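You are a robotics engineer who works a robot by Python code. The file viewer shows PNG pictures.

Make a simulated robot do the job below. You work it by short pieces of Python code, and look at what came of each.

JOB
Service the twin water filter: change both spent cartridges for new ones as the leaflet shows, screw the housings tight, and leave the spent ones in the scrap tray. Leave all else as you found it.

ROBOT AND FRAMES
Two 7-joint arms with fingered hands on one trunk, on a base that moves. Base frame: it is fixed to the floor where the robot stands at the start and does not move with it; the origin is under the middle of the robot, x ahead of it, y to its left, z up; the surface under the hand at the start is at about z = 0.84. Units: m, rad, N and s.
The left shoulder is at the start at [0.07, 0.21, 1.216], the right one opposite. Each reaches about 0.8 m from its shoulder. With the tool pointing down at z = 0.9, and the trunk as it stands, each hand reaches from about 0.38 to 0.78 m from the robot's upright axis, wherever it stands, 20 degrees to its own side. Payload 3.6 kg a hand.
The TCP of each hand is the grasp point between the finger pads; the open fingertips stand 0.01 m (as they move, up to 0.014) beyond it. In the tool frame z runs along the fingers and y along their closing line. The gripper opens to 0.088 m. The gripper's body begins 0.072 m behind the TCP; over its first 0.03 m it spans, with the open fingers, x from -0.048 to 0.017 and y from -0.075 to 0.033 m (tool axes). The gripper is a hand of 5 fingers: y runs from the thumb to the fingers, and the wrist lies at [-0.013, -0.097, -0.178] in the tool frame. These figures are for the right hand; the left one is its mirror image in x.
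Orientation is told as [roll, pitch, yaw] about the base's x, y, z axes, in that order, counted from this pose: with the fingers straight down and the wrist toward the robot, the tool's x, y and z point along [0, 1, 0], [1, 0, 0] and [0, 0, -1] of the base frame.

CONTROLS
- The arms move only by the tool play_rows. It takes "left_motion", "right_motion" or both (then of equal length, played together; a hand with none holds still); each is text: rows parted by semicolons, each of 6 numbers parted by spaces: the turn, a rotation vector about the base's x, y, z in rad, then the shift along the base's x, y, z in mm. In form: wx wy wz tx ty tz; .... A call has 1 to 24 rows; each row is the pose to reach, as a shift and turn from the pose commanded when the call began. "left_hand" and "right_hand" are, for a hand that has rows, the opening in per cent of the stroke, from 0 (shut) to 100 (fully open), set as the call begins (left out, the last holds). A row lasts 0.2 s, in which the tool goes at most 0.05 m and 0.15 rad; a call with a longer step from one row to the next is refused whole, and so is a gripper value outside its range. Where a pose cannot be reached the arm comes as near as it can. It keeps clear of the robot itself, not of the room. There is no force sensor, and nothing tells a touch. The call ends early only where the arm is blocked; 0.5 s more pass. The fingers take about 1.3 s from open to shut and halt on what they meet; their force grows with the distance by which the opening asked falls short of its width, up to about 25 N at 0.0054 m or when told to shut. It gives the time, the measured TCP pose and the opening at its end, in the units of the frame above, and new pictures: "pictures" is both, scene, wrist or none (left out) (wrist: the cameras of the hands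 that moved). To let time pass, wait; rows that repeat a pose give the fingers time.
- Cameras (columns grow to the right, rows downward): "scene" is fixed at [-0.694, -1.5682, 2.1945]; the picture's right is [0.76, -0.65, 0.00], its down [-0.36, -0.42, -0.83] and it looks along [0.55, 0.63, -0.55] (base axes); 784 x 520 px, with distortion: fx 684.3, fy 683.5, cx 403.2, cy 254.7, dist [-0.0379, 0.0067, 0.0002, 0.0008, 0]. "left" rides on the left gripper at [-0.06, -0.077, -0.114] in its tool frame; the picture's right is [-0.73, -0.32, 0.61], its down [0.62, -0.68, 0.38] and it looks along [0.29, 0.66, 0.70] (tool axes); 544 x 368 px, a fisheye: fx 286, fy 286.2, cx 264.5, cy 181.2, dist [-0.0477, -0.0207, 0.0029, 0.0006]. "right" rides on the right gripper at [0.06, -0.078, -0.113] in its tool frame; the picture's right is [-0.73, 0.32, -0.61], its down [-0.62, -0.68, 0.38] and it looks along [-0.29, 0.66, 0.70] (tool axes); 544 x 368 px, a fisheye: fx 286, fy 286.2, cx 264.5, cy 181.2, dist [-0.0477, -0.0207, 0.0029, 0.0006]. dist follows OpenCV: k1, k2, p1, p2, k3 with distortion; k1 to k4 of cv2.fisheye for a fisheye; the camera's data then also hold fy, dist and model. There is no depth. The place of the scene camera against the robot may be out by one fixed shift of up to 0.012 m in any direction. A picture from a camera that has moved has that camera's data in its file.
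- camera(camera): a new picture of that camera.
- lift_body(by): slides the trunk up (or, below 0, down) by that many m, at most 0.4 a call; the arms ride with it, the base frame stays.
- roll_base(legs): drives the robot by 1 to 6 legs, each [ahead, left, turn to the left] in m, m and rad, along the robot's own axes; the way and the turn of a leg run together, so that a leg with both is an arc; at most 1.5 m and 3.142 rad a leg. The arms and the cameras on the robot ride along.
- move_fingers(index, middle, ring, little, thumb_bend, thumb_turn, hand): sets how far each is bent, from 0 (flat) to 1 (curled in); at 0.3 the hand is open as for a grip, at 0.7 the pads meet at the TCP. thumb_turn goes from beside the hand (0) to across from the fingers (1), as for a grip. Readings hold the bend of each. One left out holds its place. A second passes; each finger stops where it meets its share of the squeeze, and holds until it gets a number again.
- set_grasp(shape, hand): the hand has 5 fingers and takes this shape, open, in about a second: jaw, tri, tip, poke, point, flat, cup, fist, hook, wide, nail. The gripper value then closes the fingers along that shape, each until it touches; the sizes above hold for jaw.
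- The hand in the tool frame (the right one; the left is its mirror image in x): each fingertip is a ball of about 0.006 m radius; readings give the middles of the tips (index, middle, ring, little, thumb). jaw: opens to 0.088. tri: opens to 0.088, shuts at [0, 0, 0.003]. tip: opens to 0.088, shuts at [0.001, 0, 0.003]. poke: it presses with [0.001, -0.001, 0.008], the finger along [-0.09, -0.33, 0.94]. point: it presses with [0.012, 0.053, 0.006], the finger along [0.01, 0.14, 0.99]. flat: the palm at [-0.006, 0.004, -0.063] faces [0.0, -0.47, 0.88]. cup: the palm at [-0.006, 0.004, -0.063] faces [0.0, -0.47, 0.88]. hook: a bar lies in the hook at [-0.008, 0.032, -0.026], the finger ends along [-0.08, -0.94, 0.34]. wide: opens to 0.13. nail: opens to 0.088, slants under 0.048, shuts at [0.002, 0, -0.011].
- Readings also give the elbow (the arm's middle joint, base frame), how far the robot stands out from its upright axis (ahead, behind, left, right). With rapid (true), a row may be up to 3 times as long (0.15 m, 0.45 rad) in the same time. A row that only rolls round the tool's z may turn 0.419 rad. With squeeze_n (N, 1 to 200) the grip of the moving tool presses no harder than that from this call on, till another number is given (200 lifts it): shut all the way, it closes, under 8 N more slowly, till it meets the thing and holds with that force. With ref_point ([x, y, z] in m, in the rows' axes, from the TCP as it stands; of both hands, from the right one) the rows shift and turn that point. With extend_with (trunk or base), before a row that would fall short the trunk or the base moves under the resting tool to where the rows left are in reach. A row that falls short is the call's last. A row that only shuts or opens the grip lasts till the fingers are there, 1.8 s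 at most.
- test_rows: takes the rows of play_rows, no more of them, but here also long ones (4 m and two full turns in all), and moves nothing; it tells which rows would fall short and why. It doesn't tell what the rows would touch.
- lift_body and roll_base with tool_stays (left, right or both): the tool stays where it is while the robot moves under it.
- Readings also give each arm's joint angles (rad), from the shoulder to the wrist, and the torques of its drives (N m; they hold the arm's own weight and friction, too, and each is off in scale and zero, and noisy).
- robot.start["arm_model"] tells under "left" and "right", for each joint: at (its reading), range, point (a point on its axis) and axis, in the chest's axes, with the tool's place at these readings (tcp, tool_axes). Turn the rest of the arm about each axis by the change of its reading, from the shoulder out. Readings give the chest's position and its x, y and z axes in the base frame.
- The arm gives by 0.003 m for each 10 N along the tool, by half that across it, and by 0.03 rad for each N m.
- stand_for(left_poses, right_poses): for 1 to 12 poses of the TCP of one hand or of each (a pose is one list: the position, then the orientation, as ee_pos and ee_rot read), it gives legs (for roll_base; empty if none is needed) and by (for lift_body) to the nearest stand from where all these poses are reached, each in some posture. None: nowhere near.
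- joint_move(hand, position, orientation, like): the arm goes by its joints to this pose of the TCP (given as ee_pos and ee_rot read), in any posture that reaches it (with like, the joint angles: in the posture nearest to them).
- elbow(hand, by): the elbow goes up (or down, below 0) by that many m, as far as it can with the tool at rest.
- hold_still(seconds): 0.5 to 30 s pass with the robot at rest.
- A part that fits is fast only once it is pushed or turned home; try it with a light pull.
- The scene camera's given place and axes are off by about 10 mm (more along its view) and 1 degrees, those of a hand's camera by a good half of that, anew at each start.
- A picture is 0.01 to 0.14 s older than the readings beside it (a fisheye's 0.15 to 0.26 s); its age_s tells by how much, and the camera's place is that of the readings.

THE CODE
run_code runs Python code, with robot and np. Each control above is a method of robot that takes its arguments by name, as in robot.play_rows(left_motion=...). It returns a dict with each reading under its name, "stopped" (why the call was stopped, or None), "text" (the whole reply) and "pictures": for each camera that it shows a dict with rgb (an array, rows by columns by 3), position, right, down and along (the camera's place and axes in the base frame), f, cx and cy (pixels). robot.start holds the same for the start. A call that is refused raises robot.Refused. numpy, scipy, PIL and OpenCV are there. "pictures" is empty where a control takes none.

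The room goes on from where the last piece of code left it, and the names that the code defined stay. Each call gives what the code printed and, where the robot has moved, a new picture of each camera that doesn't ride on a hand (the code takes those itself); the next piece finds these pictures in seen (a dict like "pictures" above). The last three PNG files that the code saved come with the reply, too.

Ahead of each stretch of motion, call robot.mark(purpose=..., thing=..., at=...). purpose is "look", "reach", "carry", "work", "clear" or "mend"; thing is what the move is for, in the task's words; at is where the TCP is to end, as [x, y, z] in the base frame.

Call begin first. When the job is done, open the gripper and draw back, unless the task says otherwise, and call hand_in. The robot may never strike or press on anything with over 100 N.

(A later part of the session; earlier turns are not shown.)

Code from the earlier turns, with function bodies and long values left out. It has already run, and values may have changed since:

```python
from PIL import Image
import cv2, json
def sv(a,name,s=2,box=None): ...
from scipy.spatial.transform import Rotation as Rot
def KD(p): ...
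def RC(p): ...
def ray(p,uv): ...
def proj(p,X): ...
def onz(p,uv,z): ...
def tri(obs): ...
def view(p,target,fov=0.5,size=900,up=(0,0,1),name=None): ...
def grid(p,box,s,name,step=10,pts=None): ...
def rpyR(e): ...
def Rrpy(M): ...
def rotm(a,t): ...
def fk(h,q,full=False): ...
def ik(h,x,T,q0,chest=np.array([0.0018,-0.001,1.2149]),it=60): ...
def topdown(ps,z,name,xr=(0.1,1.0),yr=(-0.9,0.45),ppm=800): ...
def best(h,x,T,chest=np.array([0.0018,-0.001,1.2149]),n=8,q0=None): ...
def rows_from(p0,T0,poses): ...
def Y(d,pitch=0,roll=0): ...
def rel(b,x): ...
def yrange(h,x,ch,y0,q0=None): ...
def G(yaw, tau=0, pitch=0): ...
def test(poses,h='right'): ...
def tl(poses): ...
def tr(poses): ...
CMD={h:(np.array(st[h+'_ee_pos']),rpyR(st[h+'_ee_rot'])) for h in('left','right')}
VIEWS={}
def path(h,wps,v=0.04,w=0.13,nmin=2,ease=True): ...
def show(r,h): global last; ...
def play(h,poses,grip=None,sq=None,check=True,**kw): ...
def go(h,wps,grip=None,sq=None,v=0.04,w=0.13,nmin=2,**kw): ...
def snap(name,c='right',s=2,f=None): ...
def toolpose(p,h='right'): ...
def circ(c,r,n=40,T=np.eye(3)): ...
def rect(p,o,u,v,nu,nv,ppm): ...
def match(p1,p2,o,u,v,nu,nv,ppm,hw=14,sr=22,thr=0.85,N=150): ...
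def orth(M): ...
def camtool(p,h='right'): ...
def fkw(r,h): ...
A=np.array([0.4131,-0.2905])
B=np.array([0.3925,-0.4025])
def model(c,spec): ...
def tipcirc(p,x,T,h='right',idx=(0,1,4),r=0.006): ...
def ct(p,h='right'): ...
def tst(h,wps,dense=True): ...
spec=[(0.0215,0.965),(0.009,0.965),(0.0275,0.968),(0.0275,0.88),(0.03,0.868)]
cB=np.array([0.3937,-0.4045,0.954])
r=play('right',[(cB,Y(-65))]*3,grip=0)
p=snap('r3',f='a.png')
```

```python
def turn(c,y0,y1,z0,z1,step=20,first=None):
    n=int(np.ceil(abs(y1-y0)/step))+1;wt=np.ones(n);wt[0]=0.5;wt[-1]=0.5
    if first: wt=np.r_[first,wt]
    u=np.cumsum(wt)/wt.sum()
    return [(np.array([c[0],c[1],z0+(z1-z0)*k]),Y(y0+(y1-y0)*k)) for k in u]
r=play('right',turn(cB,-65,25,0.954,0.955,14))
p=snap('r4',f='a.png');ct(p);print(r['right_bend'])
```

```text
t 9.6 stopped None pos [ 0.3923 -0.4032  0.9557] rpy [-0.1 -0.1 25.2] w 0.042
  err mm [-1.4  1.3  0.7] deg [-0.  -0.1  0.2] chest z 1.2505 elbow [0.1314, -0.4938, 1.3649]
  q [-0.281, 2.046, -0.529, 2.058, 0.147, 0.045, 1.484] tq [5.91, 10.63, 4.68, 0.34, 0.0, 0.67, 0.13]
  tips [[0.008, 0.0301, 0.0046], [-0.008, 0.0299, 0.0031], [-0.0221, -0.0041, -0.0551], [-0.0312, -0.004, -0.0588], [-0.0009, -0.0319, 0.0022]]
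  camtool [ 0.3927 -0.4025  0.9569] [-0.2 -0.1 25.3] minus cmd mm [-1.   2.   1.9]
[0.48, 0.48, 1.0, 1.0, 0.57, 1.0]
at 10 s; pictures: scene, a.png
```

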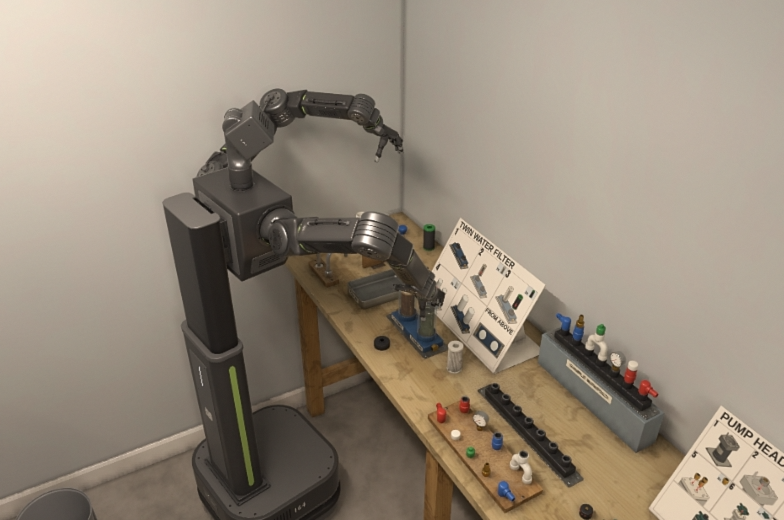

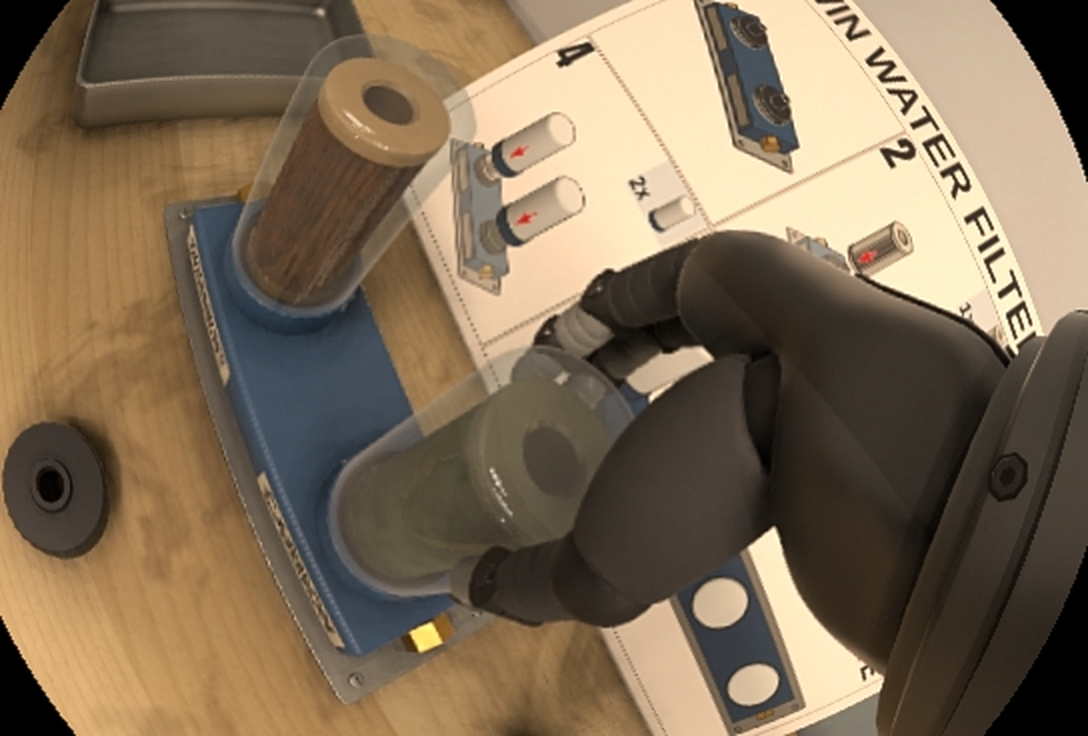

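```python
r=play('right',turn(cB,25,130,0.955,0.9565,20))
p=snap('r5',f='a.png');ct(p);print(r['right_bend'])
```

```text
t 12.1 stopped None pos [ 0.3927 -0.4025  0.9572] rpy [ -0.2   0.  129.9] w 0.0413
  err mm [-1.   2.   0.7] deg [ 0.1 -0.2 -0.1] chest z 1.2516 elbow [0.2398, -0.4563, 1.3271]
  q [-0.99, 2.204, 0.19, 1.475, -0.456, 1.262, 0.634] tq [12.89, 5.77, 4.58, -1.63, 0.39, 0.95, 0.13]
  tips [[0.0072, 0.031, 0.0029], [-0.0082, 0.0295, 0.0032], [-0.0221, -0.0041, -0.0551], [-0.0312, -0.004, -0.0588], [0.0023, -0.0319, 0.0022]]
  camtool [ 0.3926 -0.4024  0.9571] [ -0.2  -0.1 130. ] minus cmd mm [-1.1  2.1  0.6]
[0.48, 0.49, 1.0, 1.0, 0.55, 0.99]
at 12 s; pictures: scene, a.png
```

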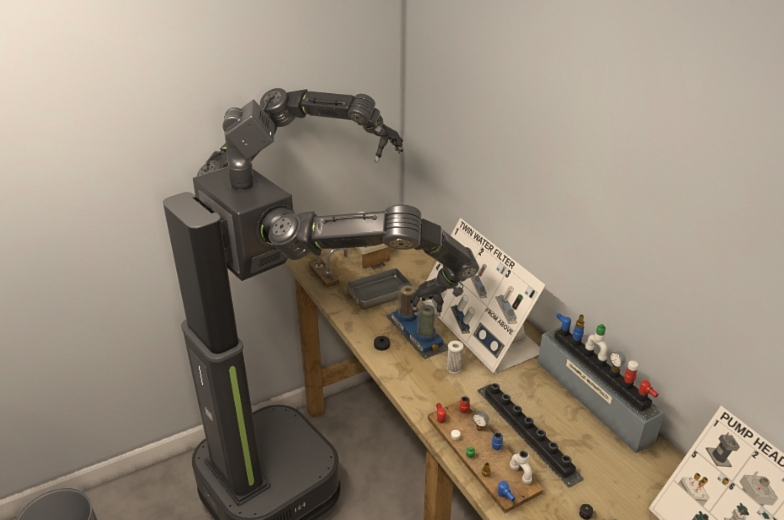

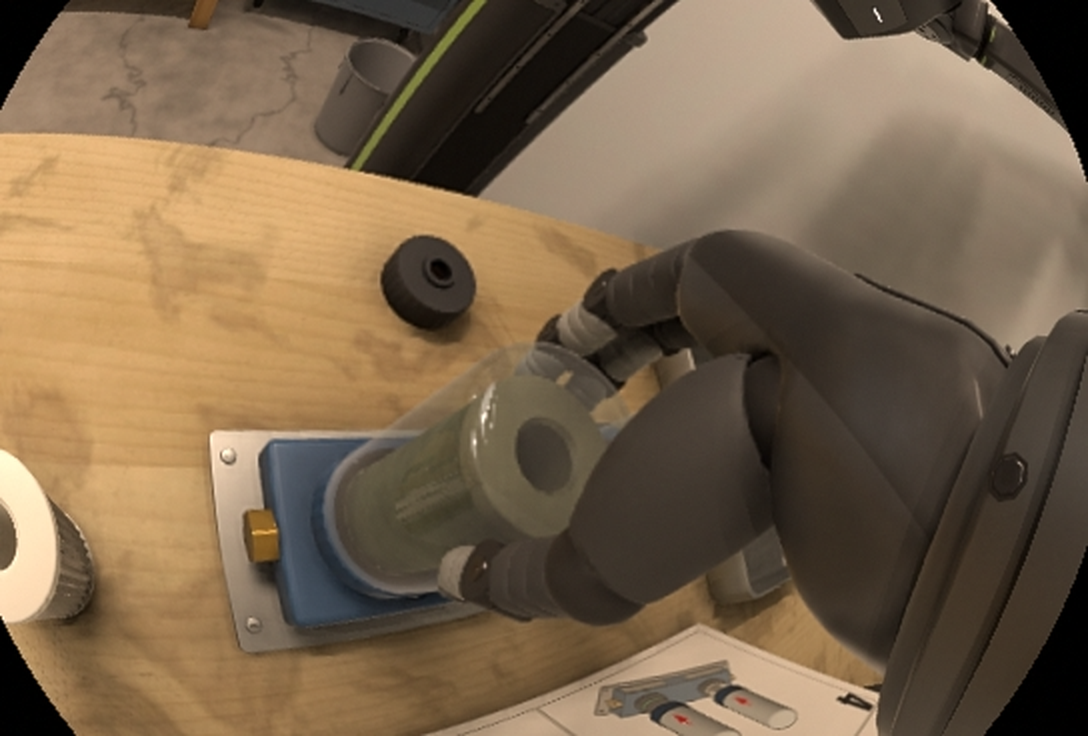

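```python
cB=np.array([0.3932,-0.4052,0.954])
r=play('right',[(np.r_[cB[:2],0.959],Y(130)),(np.r_[cB[:2],0.961],Y(130))])
p=snap('r6');ct(p)
def pair(k1,k2,box,s,name,gam=0.75):
    ims=[]
    for k in (k1,k2):
        pb=dict(VIEWS[k]);pb['rgb']=(255*(pb['rgb']/255.)**gam).astype(np.uint8);ims.append(grid(pb,box,s,None))
    Image.fromarray(np.vstack(ims)).save(name)
pair('r5','r6',(100,160,330,330),4,'a.png')
```

```text
t 12.9 stopped None pos [ 0.3927 -0.4039  0.9588] rpy [ -0.2  -0.1 129.9] w 0.0413
  err mm [-0.5  1.3 -2.2] deg [ 0.2 -0.1 -0.1] chest z 1.2509 elbow [0.2383, -0.4546, 1.3328]
  q [-0.976, 2.199, 0.183, 1.482, -0.459, 1.262, 0.637] tq [16.3, 8.04, 6.65, -3.14, 0.76, 1.92, 0.24]
  tips [[0.0072, 0.031, 0.0029], [-0.0082, 0.0295, 0.0032], [-0.0221, -0.0041, -0.0551], [-0.0312, -0.004, -0.0588], [-0.001, -0.0308, 0.0022]]
  camtool [ 0.3917 -0.4022  0.9577] [ -0.3  -0.1 130. ] minus cmd mm [-1.5  3.  -3.3]
at 13 s; pictures: scene, a.png
```

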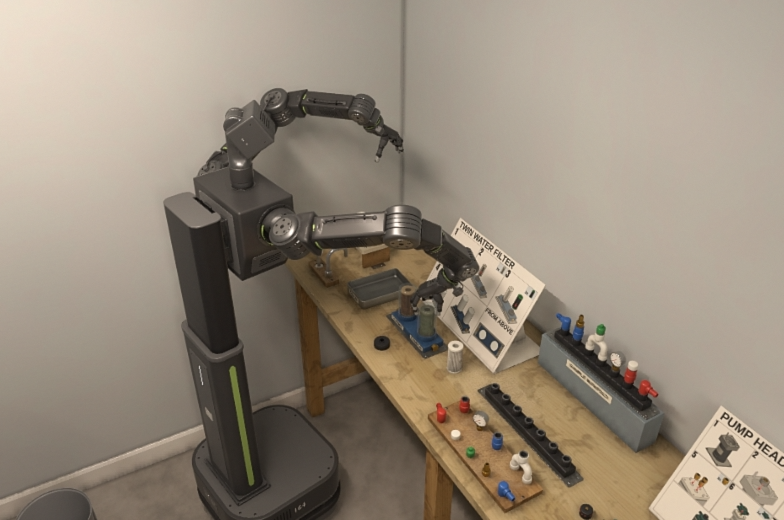

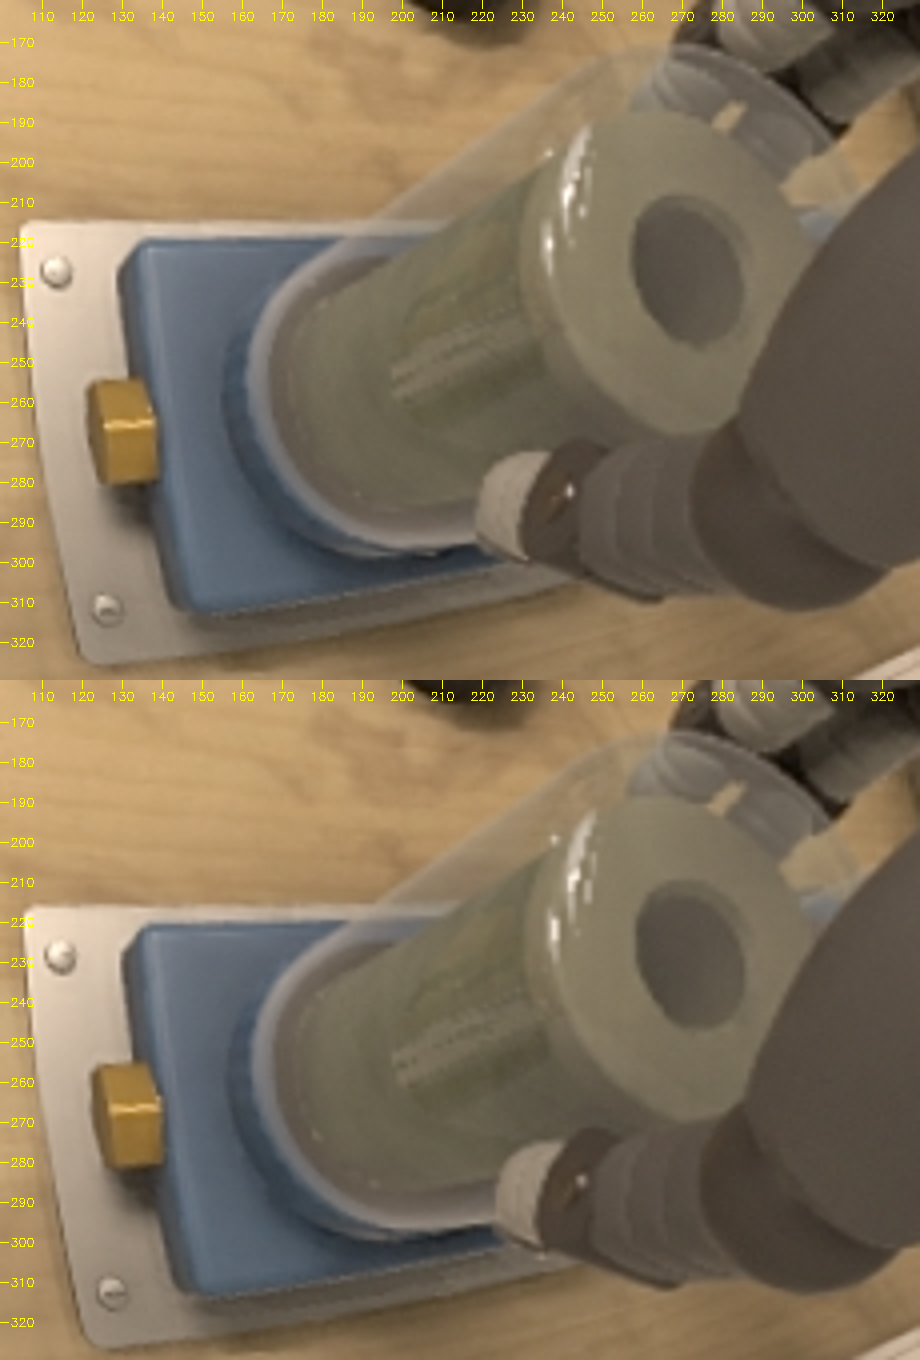

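```python
def wrench(r,r0,h='right'):
    p,M,pts,ax=fk(h,r[h+'_joint angles'],True);J=np.vstack([np.cross(ax,p-pts).T,ax.T])
    d=np.array(r[h+'_joint torques'])-np.array(r0[h+'_joint torques']);w=np.array([0.3,0.3,0.4,0.5,1.5,1.5,3])
    return np.linalg.lstsq(J.T*w[:,None],d*w,rcond=None)[0].round(2)
print(wrench(VIEWS['r6']['r'],VIEWS['r5']['r']))
z=0.956
r=play('right',[(np.r_[cB[:2],z],Y(130))]*3+turn(cB,130,-65,z,z,23),grip=82)
p=snap('r7');ct(p)
pair('r3','r7',(100,160,330,330),4,'a.png')
```

```text
[ 7.27 -1.87  8.78  0.31  1.55  0.45]
t 16.1 stopped None pos [ 0.391  -0.4028  0.9588] rpy [  0.   -0.2 -64.9] w 0.0718
  err mm [-2.2  2.4  2.8] deg [-0.2 -0.1  0.1] chest z 1.2503 elbow [0.1894, -0.4834, 1.335]
  q [-0.766, 2.035, 0.157, 2.262, 0.831, -1.278, 2.396] tq [8.57, 6.27, 4.51, -0.2, -0.32, -0.25, 0.06]
  tips [[0.0071, 0.0416, 0.0039], [-0.0081, 0.0416, 0.0029], [-0.0205, -0.0061, -0.046], [-0.0314, -0.0067, -0.0522], [-0.0003, -0.0428, 0.0027]]
  camtool [ 0.3912 -0.4036  0.9588] [  0.   -0.1 -64.7] minus cmd mm [-2.   1.6  2.8]
at 16 s; pictures: scene, a.png
```

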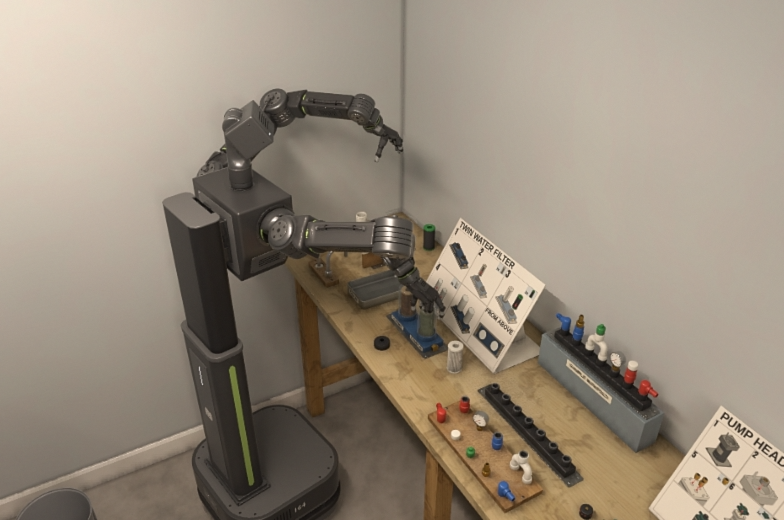

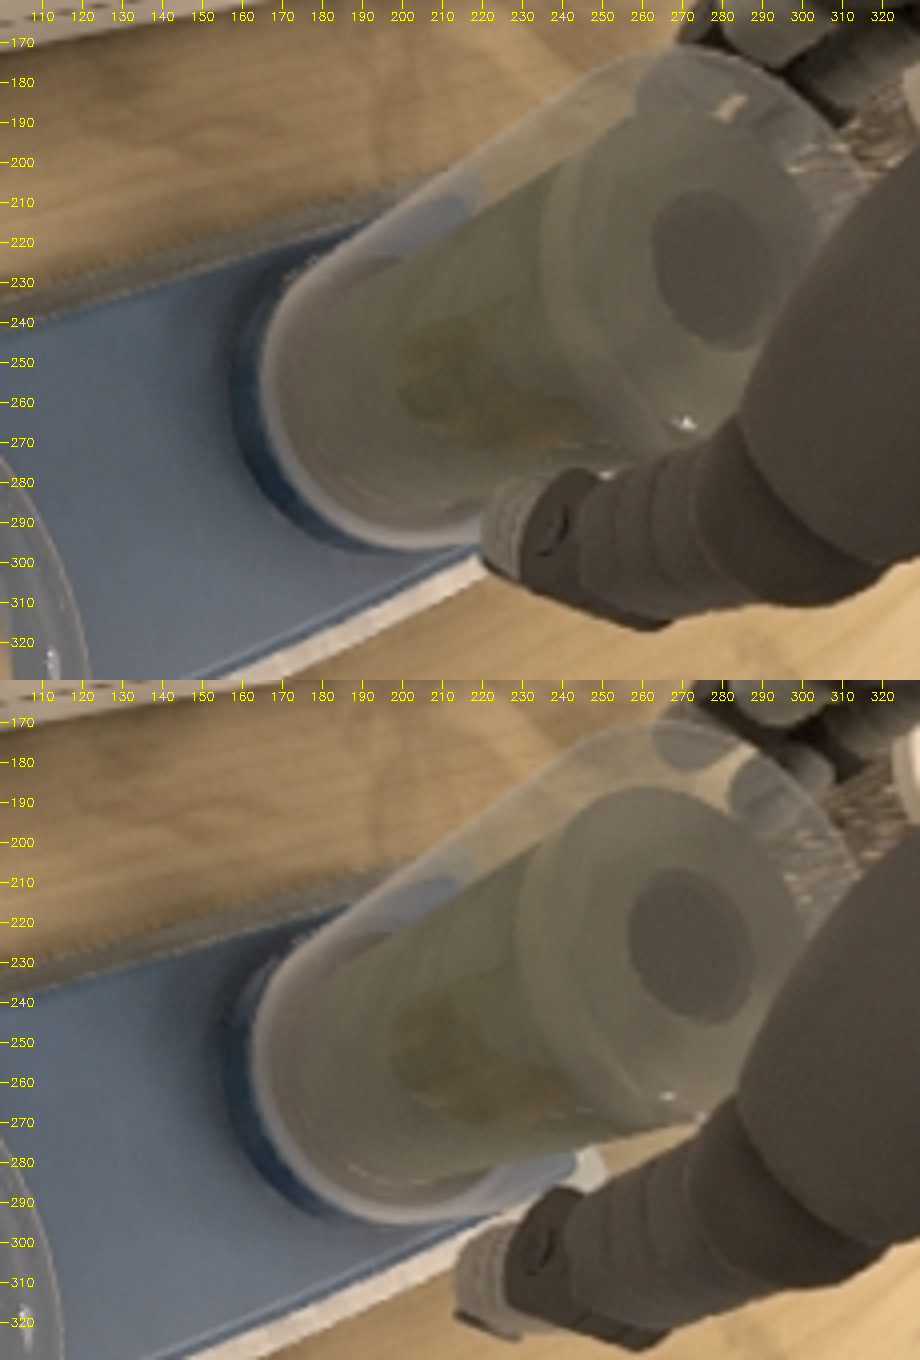

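```python
def side(p,c,zr=(0.855,0.99),hw=0.045,ppm=6000,gam=0.75,h='right'):
    # picture laid on the upright plane through the axis c, facing the camera
    d=np.r_[c[:2],0]-np.r_[p['position'][:2],0];d/=np.linalg.norm(d);u=np.cross(d,[0,0,1.])
    U,Z=np.meshgrid(np.arange(-hw,hw,1/ppm),np.arange(zr[1],zr[0],-1/ppm))
    X=np.r_[c[:2],0]+U.reshape(-1,1)*u+Z.reshape(-1,1)*np.array([0,0,1.])
    uv=proj(p,X).astype(np.float32).reshape(*U.shape,2)
    im=cv2.remap((255*(p['rgb']/255.)**gam).astype(np.uint8),uv[...,0],uv[...,1],cv2.INTER_CUBIC)
    for z in np.arange(np.ceil(zr[0]*100)/100,zr[1],0.01):
        r=int((zr[1]-z)*ppm);cv2.line(im,(0,r),(25,r),(255,255,0),1);cv2.putText(im,'%.2f'%z,(27,r+4),0,0.4,(255,255,0),1)
        cv2.line(im,(int(hw*ppm)-5,r),(int(hw*ppm)+5,r),(255,255,0),1)
    return im
Image.fromarray(np.hstack([side(VIEWS[k],B,(0.79,1.02),0.04,5000) for k in ['r2','r3','r7']])).save('a.png')
```

```text
at 16 s; pictures: a.png
```

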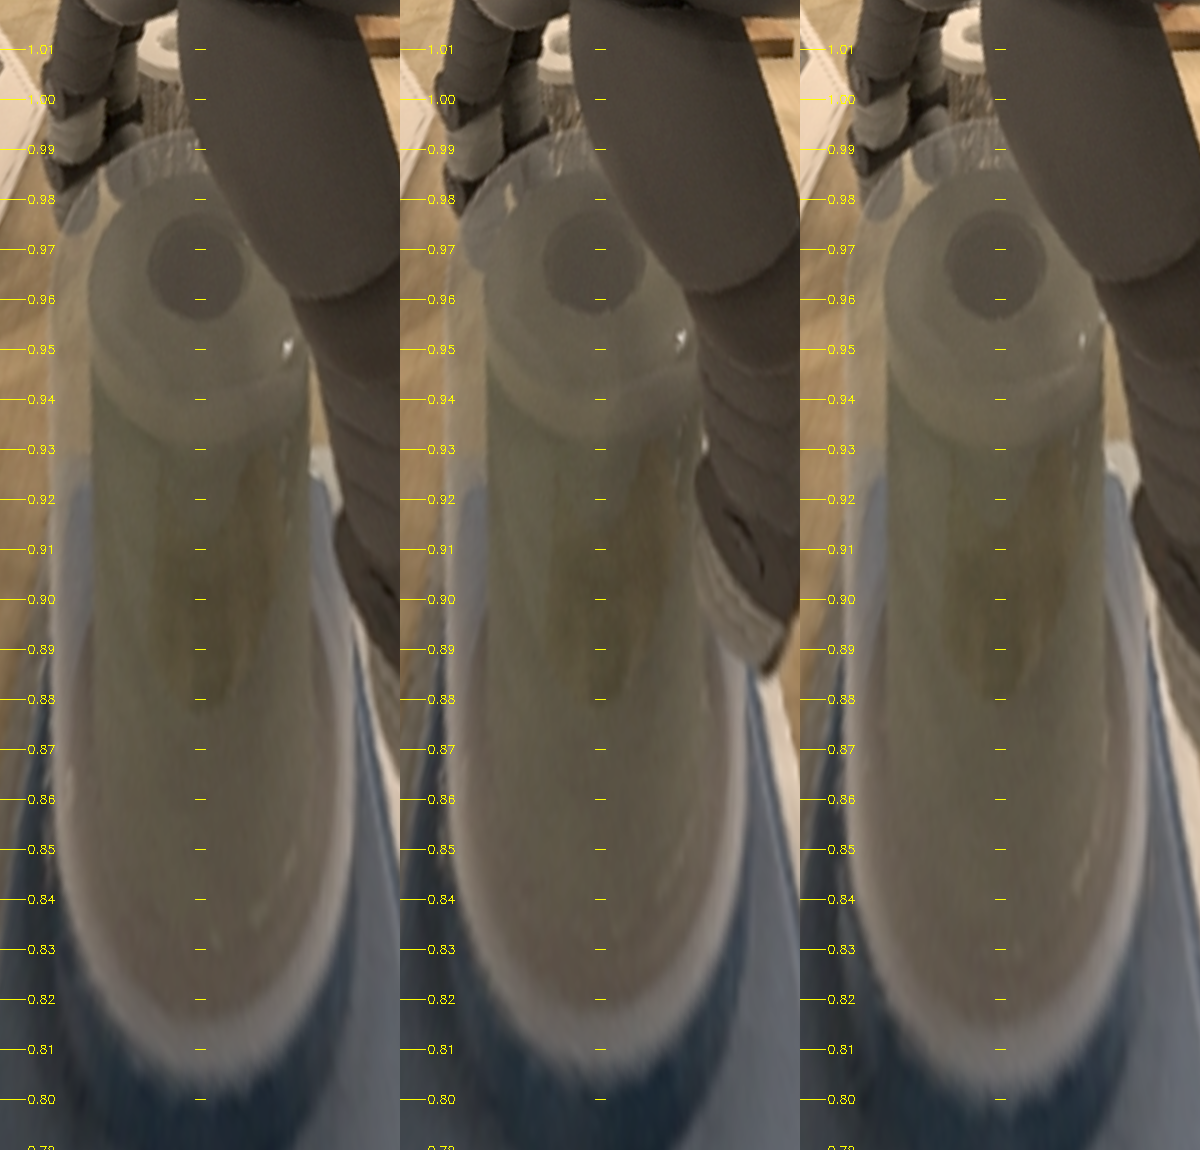

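```python
ims=[]
for k in ['r3','r4','r5','r7']:
    pb=dict(VIEWS[k]);pb['rgb']=(255*np.clip(pb['rgb']/150.,0,1)**0.7).astype(np.uint8);ims.append(grid(pb,(140,205,240,310),6,None))
Image.fromarray(np.vstack([np.hstack(ims[:2]),np.hstack(ims[2:])])).save('a.png')
pb=dict(VIEWS['r4']);pb['rgb']=(255*np.clip(pb['rgb']/200.,0,1)**0.8).astype(np.uint8);grid(pb,(80,10,250,190),6,'b.png')
grid(VIEWS['r4'],(330,0,420,95),10,'c.png')
```

```text
at 16 s; pictures: a.png, b.png, c.png
```

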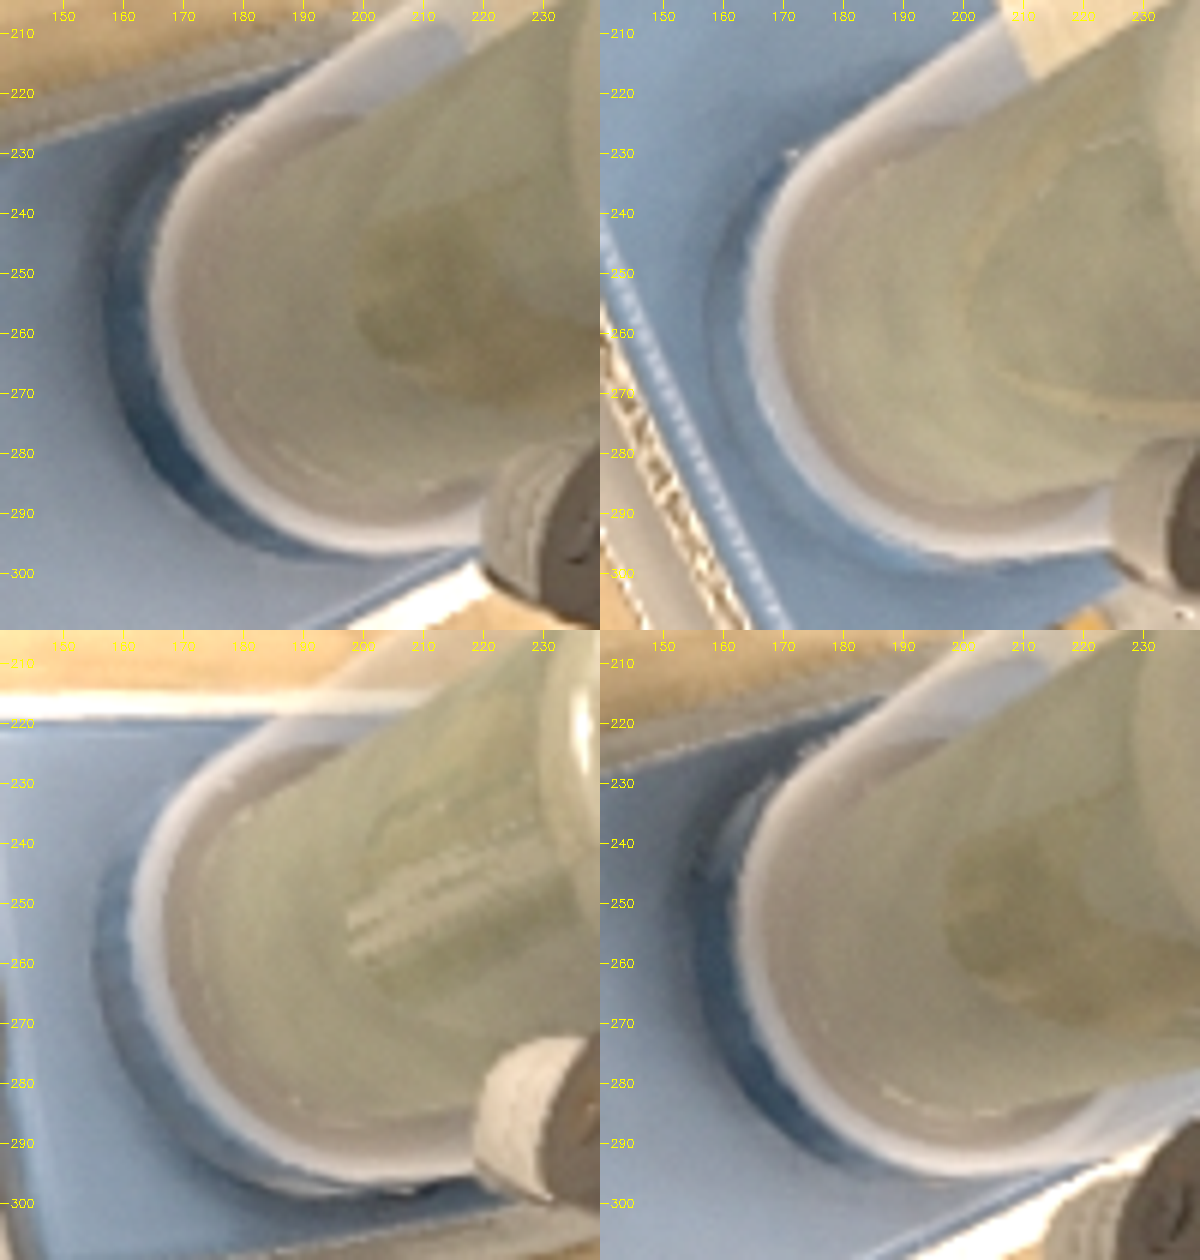

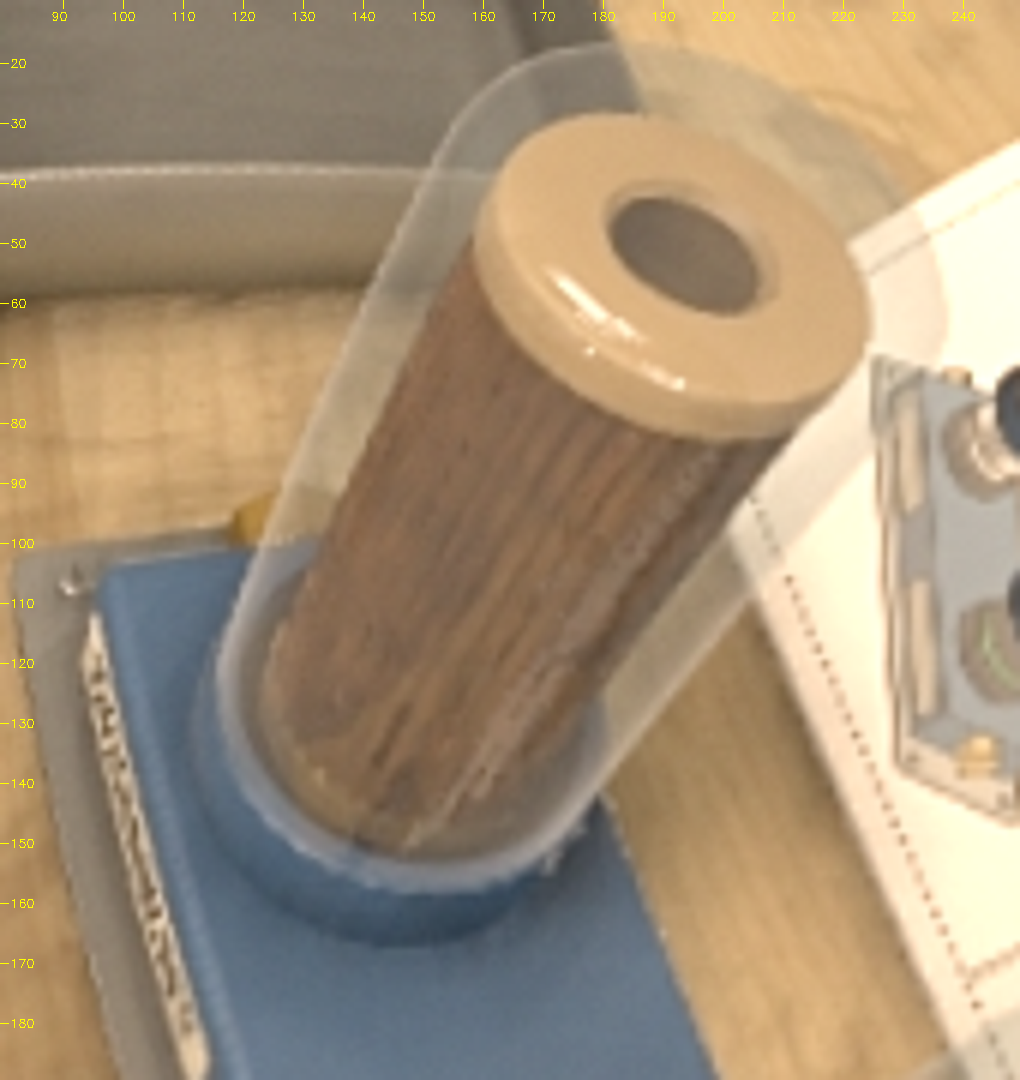

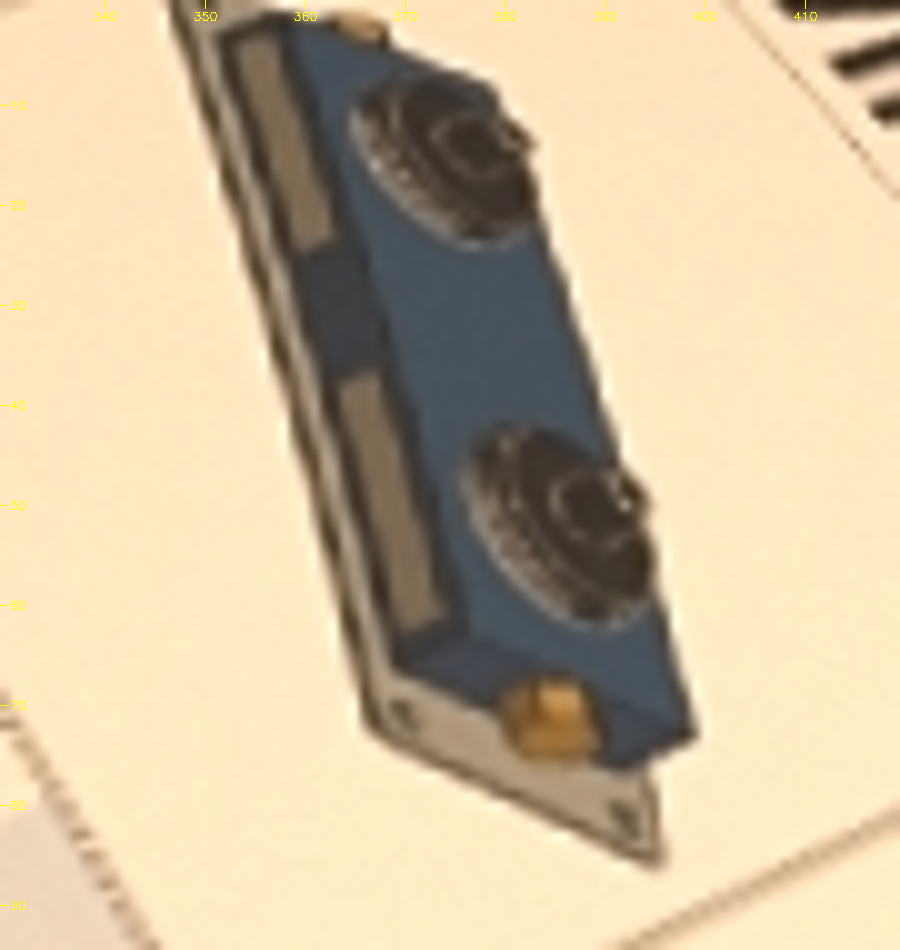

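```python
cB=np.array([0.3937,-0.4052,0.954])
r=play('right',[(np.r_[cB[:2],0.954],Y(-65))]*5+turn(cB,-65,130,0.954,0.9595,21),grip=0)
p=snap('r8');ct(p);print(wrench(r,VIEWS['r5']['r']))
pair('r5','r8',(100,160,330,330),4,'a.png')
```

```text
Traceback (most recent call last):
  File "code32", line 3, in <module>
    r=play('right',[(np.r_[cB[:2],0.954],Y(-65))]*5+turn(cB,-65,130,0.954,0.9595,21),grip=0)
  File "code14", line 31, in play
    if 'every row' not in t: raise RuntimeError(t)
                             ^^^^^^^^^^^^^^^^^^^^^
RuntimeError: right hand would fall short: row 15, 16 (row 15: joint 2, 7 at its end (1 is at the shoulder); short by 0.002 m and 1.501 rad; another posture of the arm reaches the last pose; with extend_with the robot looks for a place from which the rows are in reach)
right fingertips at the last pose, as now bent (base frame): [[0.359, -0.377, 0.957], [0.371, -0.367, 0.958], [0.412, -0.395, 1.006], [0.42, -0.39, 1.013], [0.42, -0.437, 0.958]]
at 16 s; pictures: scene
```

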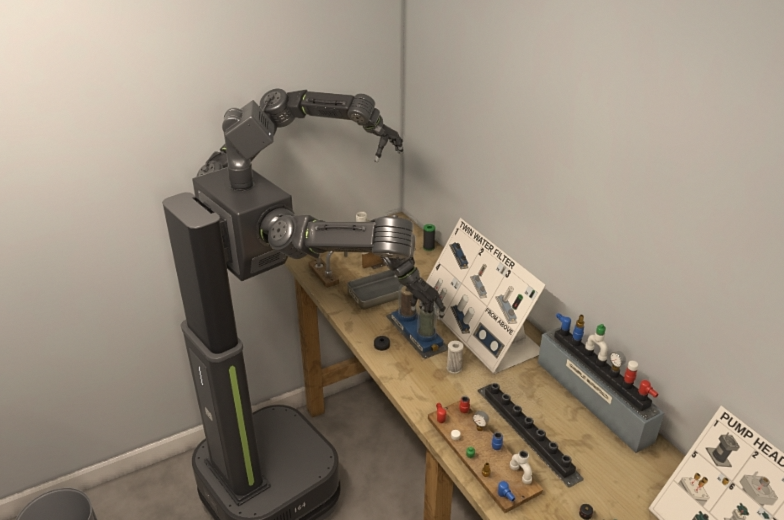

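```python
def rows_from(p0,T0,poses):
    out=[];pw=np.zeros(3)
    for p,T in poses:
        w=Rot.from_matrix(T@T0.T).as_rotvec();a=np.linalg.norm(w)
        if a>1e-6:
            w2=w*(a-2*np.pi)/a
            if np.linalg.norm(w2-pw)<np.linalg.norm(w-pw):w=w2
        pw=w
        out.append(' '.join('%.4f'%v for v in w)+' '+' '.join('%.2f'%v for v in (np.array(p)-p0)*1000))
    return '; '.join(out)
r=play('right',[(np.r_[cB[:2],0.954],Y(-65))]*5+turn(cB,-65,130,0.954,0.9595,21),grip=0)
p=snap('r8');ct(p);print(wrench(r,VIEWS['r5']['r']))
pair('r5','r8',(100,160,330,330),4,'a.png')
```

```text
t 19.9 stopped None pos [ 0.3932 -0.4031  0.9581] rpy [ -0.2  -0.3 130.3] w 0.0419
  err mm [-0.5  2.1 -1.4] deg [0.4 0.1 0.3] chest z 1.2485 elbow [0.2399, -0.4491, 1.3311]
  q [-0.963, 2.218, 0.161, 1.48, -0.436, 1.269, 0.616] tq [12.39, 6.91, 4.72, -1.26, 0.62, 1.78, 0.24]
  tips [[0.0079, 0.0306, 0.0029], [-0.0073, 0.0311, 0.0025], [-0.0208, -0.006, -0.0542], [-0.0313, -0.0049, -0.0591], [0.0005, -0.0305, 0.0016]]
  camtool [ 0.3915 -0.4042  0.9586] [ -0.3  -0.4 130.5] minus cmd mm [-2.2  1.  -0.9]
[ 5.06  0.15 -0.92  0.42  1.73  0.46]
at 20 s; pictures: scene, a.png
```

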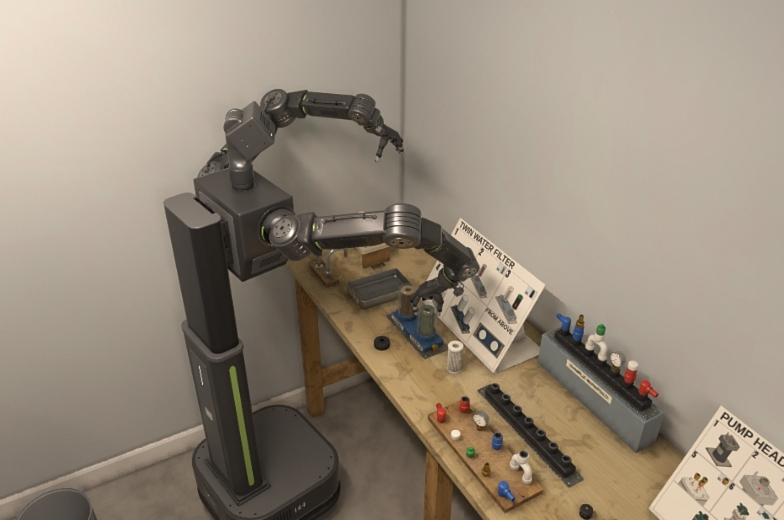

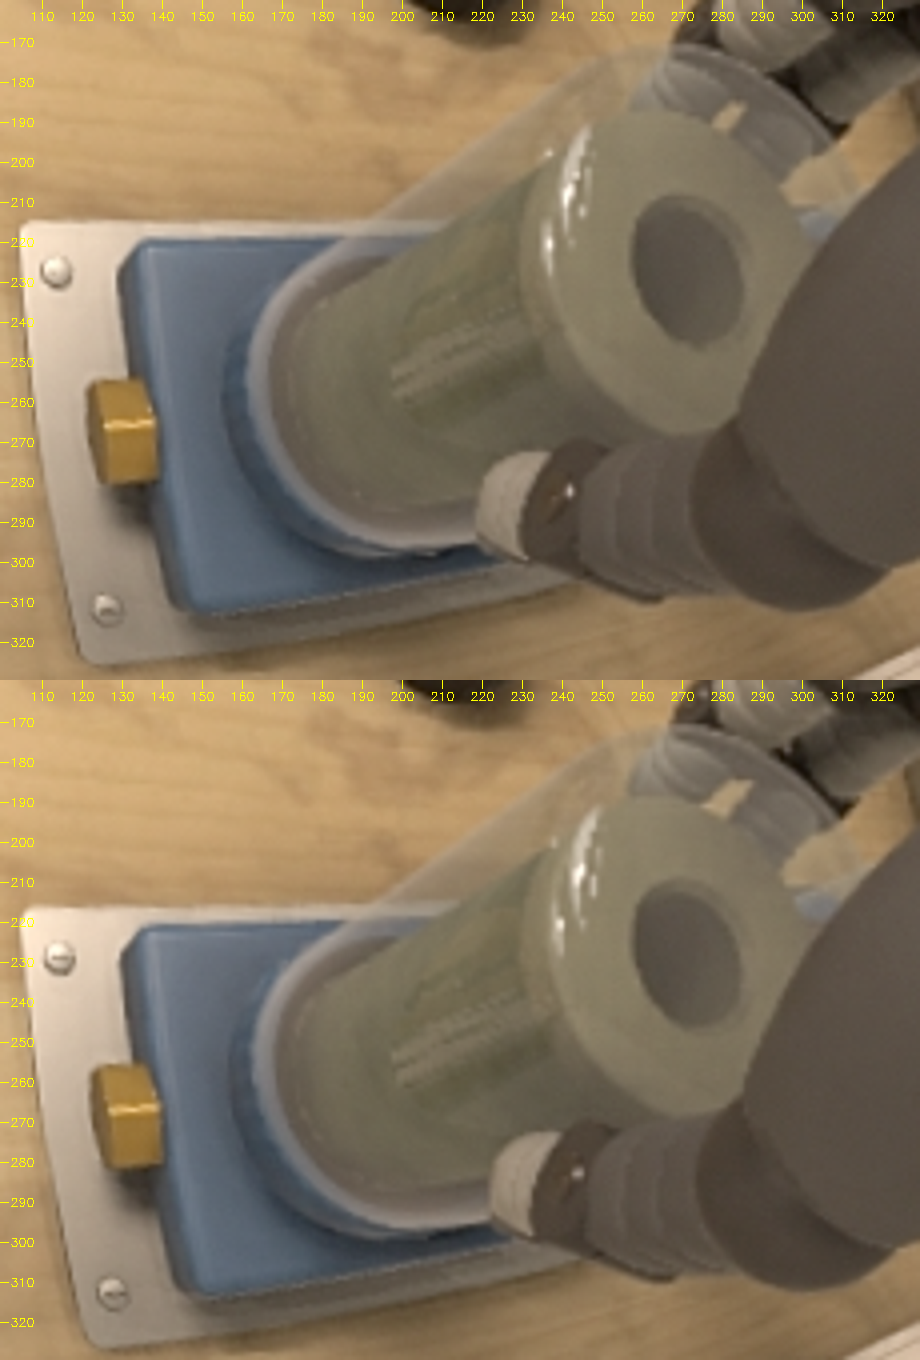

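```python
r=play('right',[(np.r_[cB[:2],0.9635],Y(130))])
p=snap('r9');ct(p);print(wrench(r,VIEWS['r8']['r']))
pair('r8','r9',(100,160,330,330),4,'a.png')
```

```text
t 20.4 stopped None pos [ 0.3932 -0.4049  0.9592] rpy [ -0.1  -0.3 130.2] w 0.0416
  err mm [-0.5  0.3 -4.3] deg [0.3 0.2 0.2] chest z 1.2478 elbow [0.2397, -0.4523, 1.3324]
  q [-0.955, 2.217, 0.155, 1.489, -0.438, 1.267, 0.625] tq [16.28, 7.25, 6.11, -2.15, 0.96, 2.36, 0.26]
  tips [[0.0079, 0.0306, 0.0029], [-0.0073, 0.0311, 0.0025], [-0.0211, -0.0042, -0.0549], [-0.0313, -0.0049, -0.0591], [0.0005, -0.0305, 0.0016]]
  camtool [ 0.3913 -0.4032  0.9591] [ -0.1  -0.4 130.2] minus cmd mm [-2.4  2.  -4.4]
[-4.35 -0.71 12.5  -0.21 -1.2  -0.32]
at 20 s; pictures: scene, a.png
```

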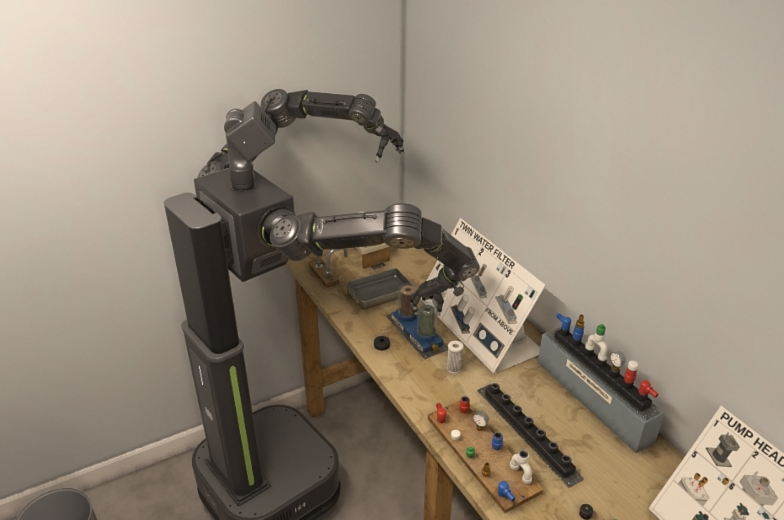

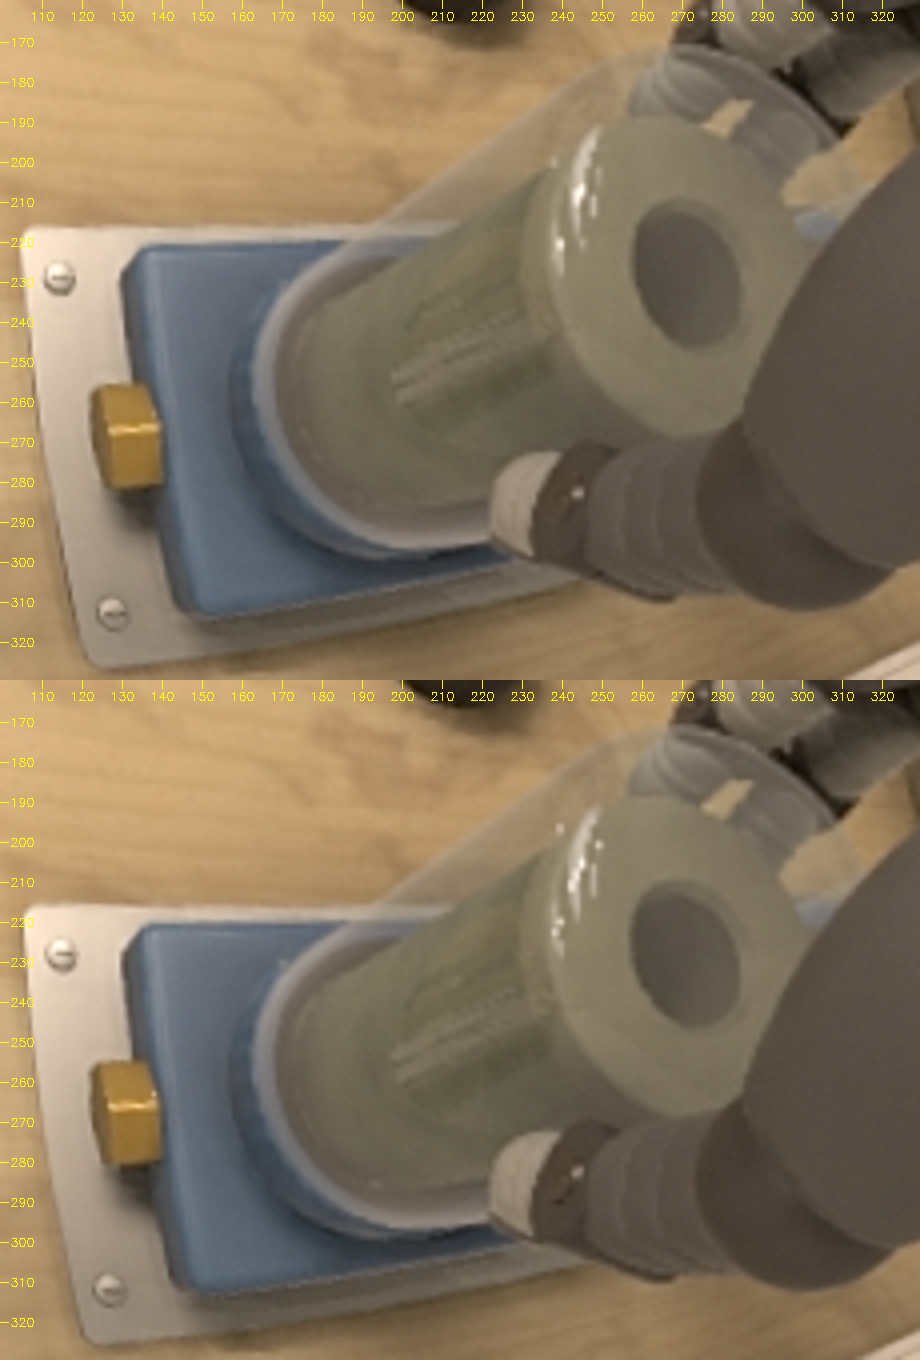

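```python
z=0.956
r=play('right',[(np.r_[cB[:2],z],Y(130))]*2+turn(cB,130,-65,z,z,23),grip=82)
p=snap('r10');ct(p)
Image.fromarray(np.hstack([side(VIEWS[k],B,(0.79,1.02),0.04,5000) for k in ['r2','r7','r10']])).save('a.png')
```

```text
t 24.1 stopped None pos [ 0.3924 -0.404   0.9564] rpy [ -0.5  -0.2 -64.9] w 0.0738
  err mm [-1.3  1.2  0.4] deg [-0.4  0.3  0.1] chest z 1.2501 elbow [0.1887, -0.4815, 1.3289]
  q [-0.792, 2.042, 0.182, 2.25, 0.836, -1.281, 2.395] tq [8.25, 6.94, 4.94, -0.15, -0.43, -0.24, 0.11]
  tips [[0.0084, 0.0419, 0.0036], [-0.0076, 0.0424, 0.0031], [-0.021, -0.0061, -0.0468], [-0.0317, -0.0065, -0.0518], [0.0004, -0.0434, 0.0029]]
  camtool [ 0.3913 -0.4036  0.9566] [ -0.5  -0.2 -64.7] minus cmd mm [-2.4  1.6  0.6]
at 24 s; pictures: scene, a.png
```

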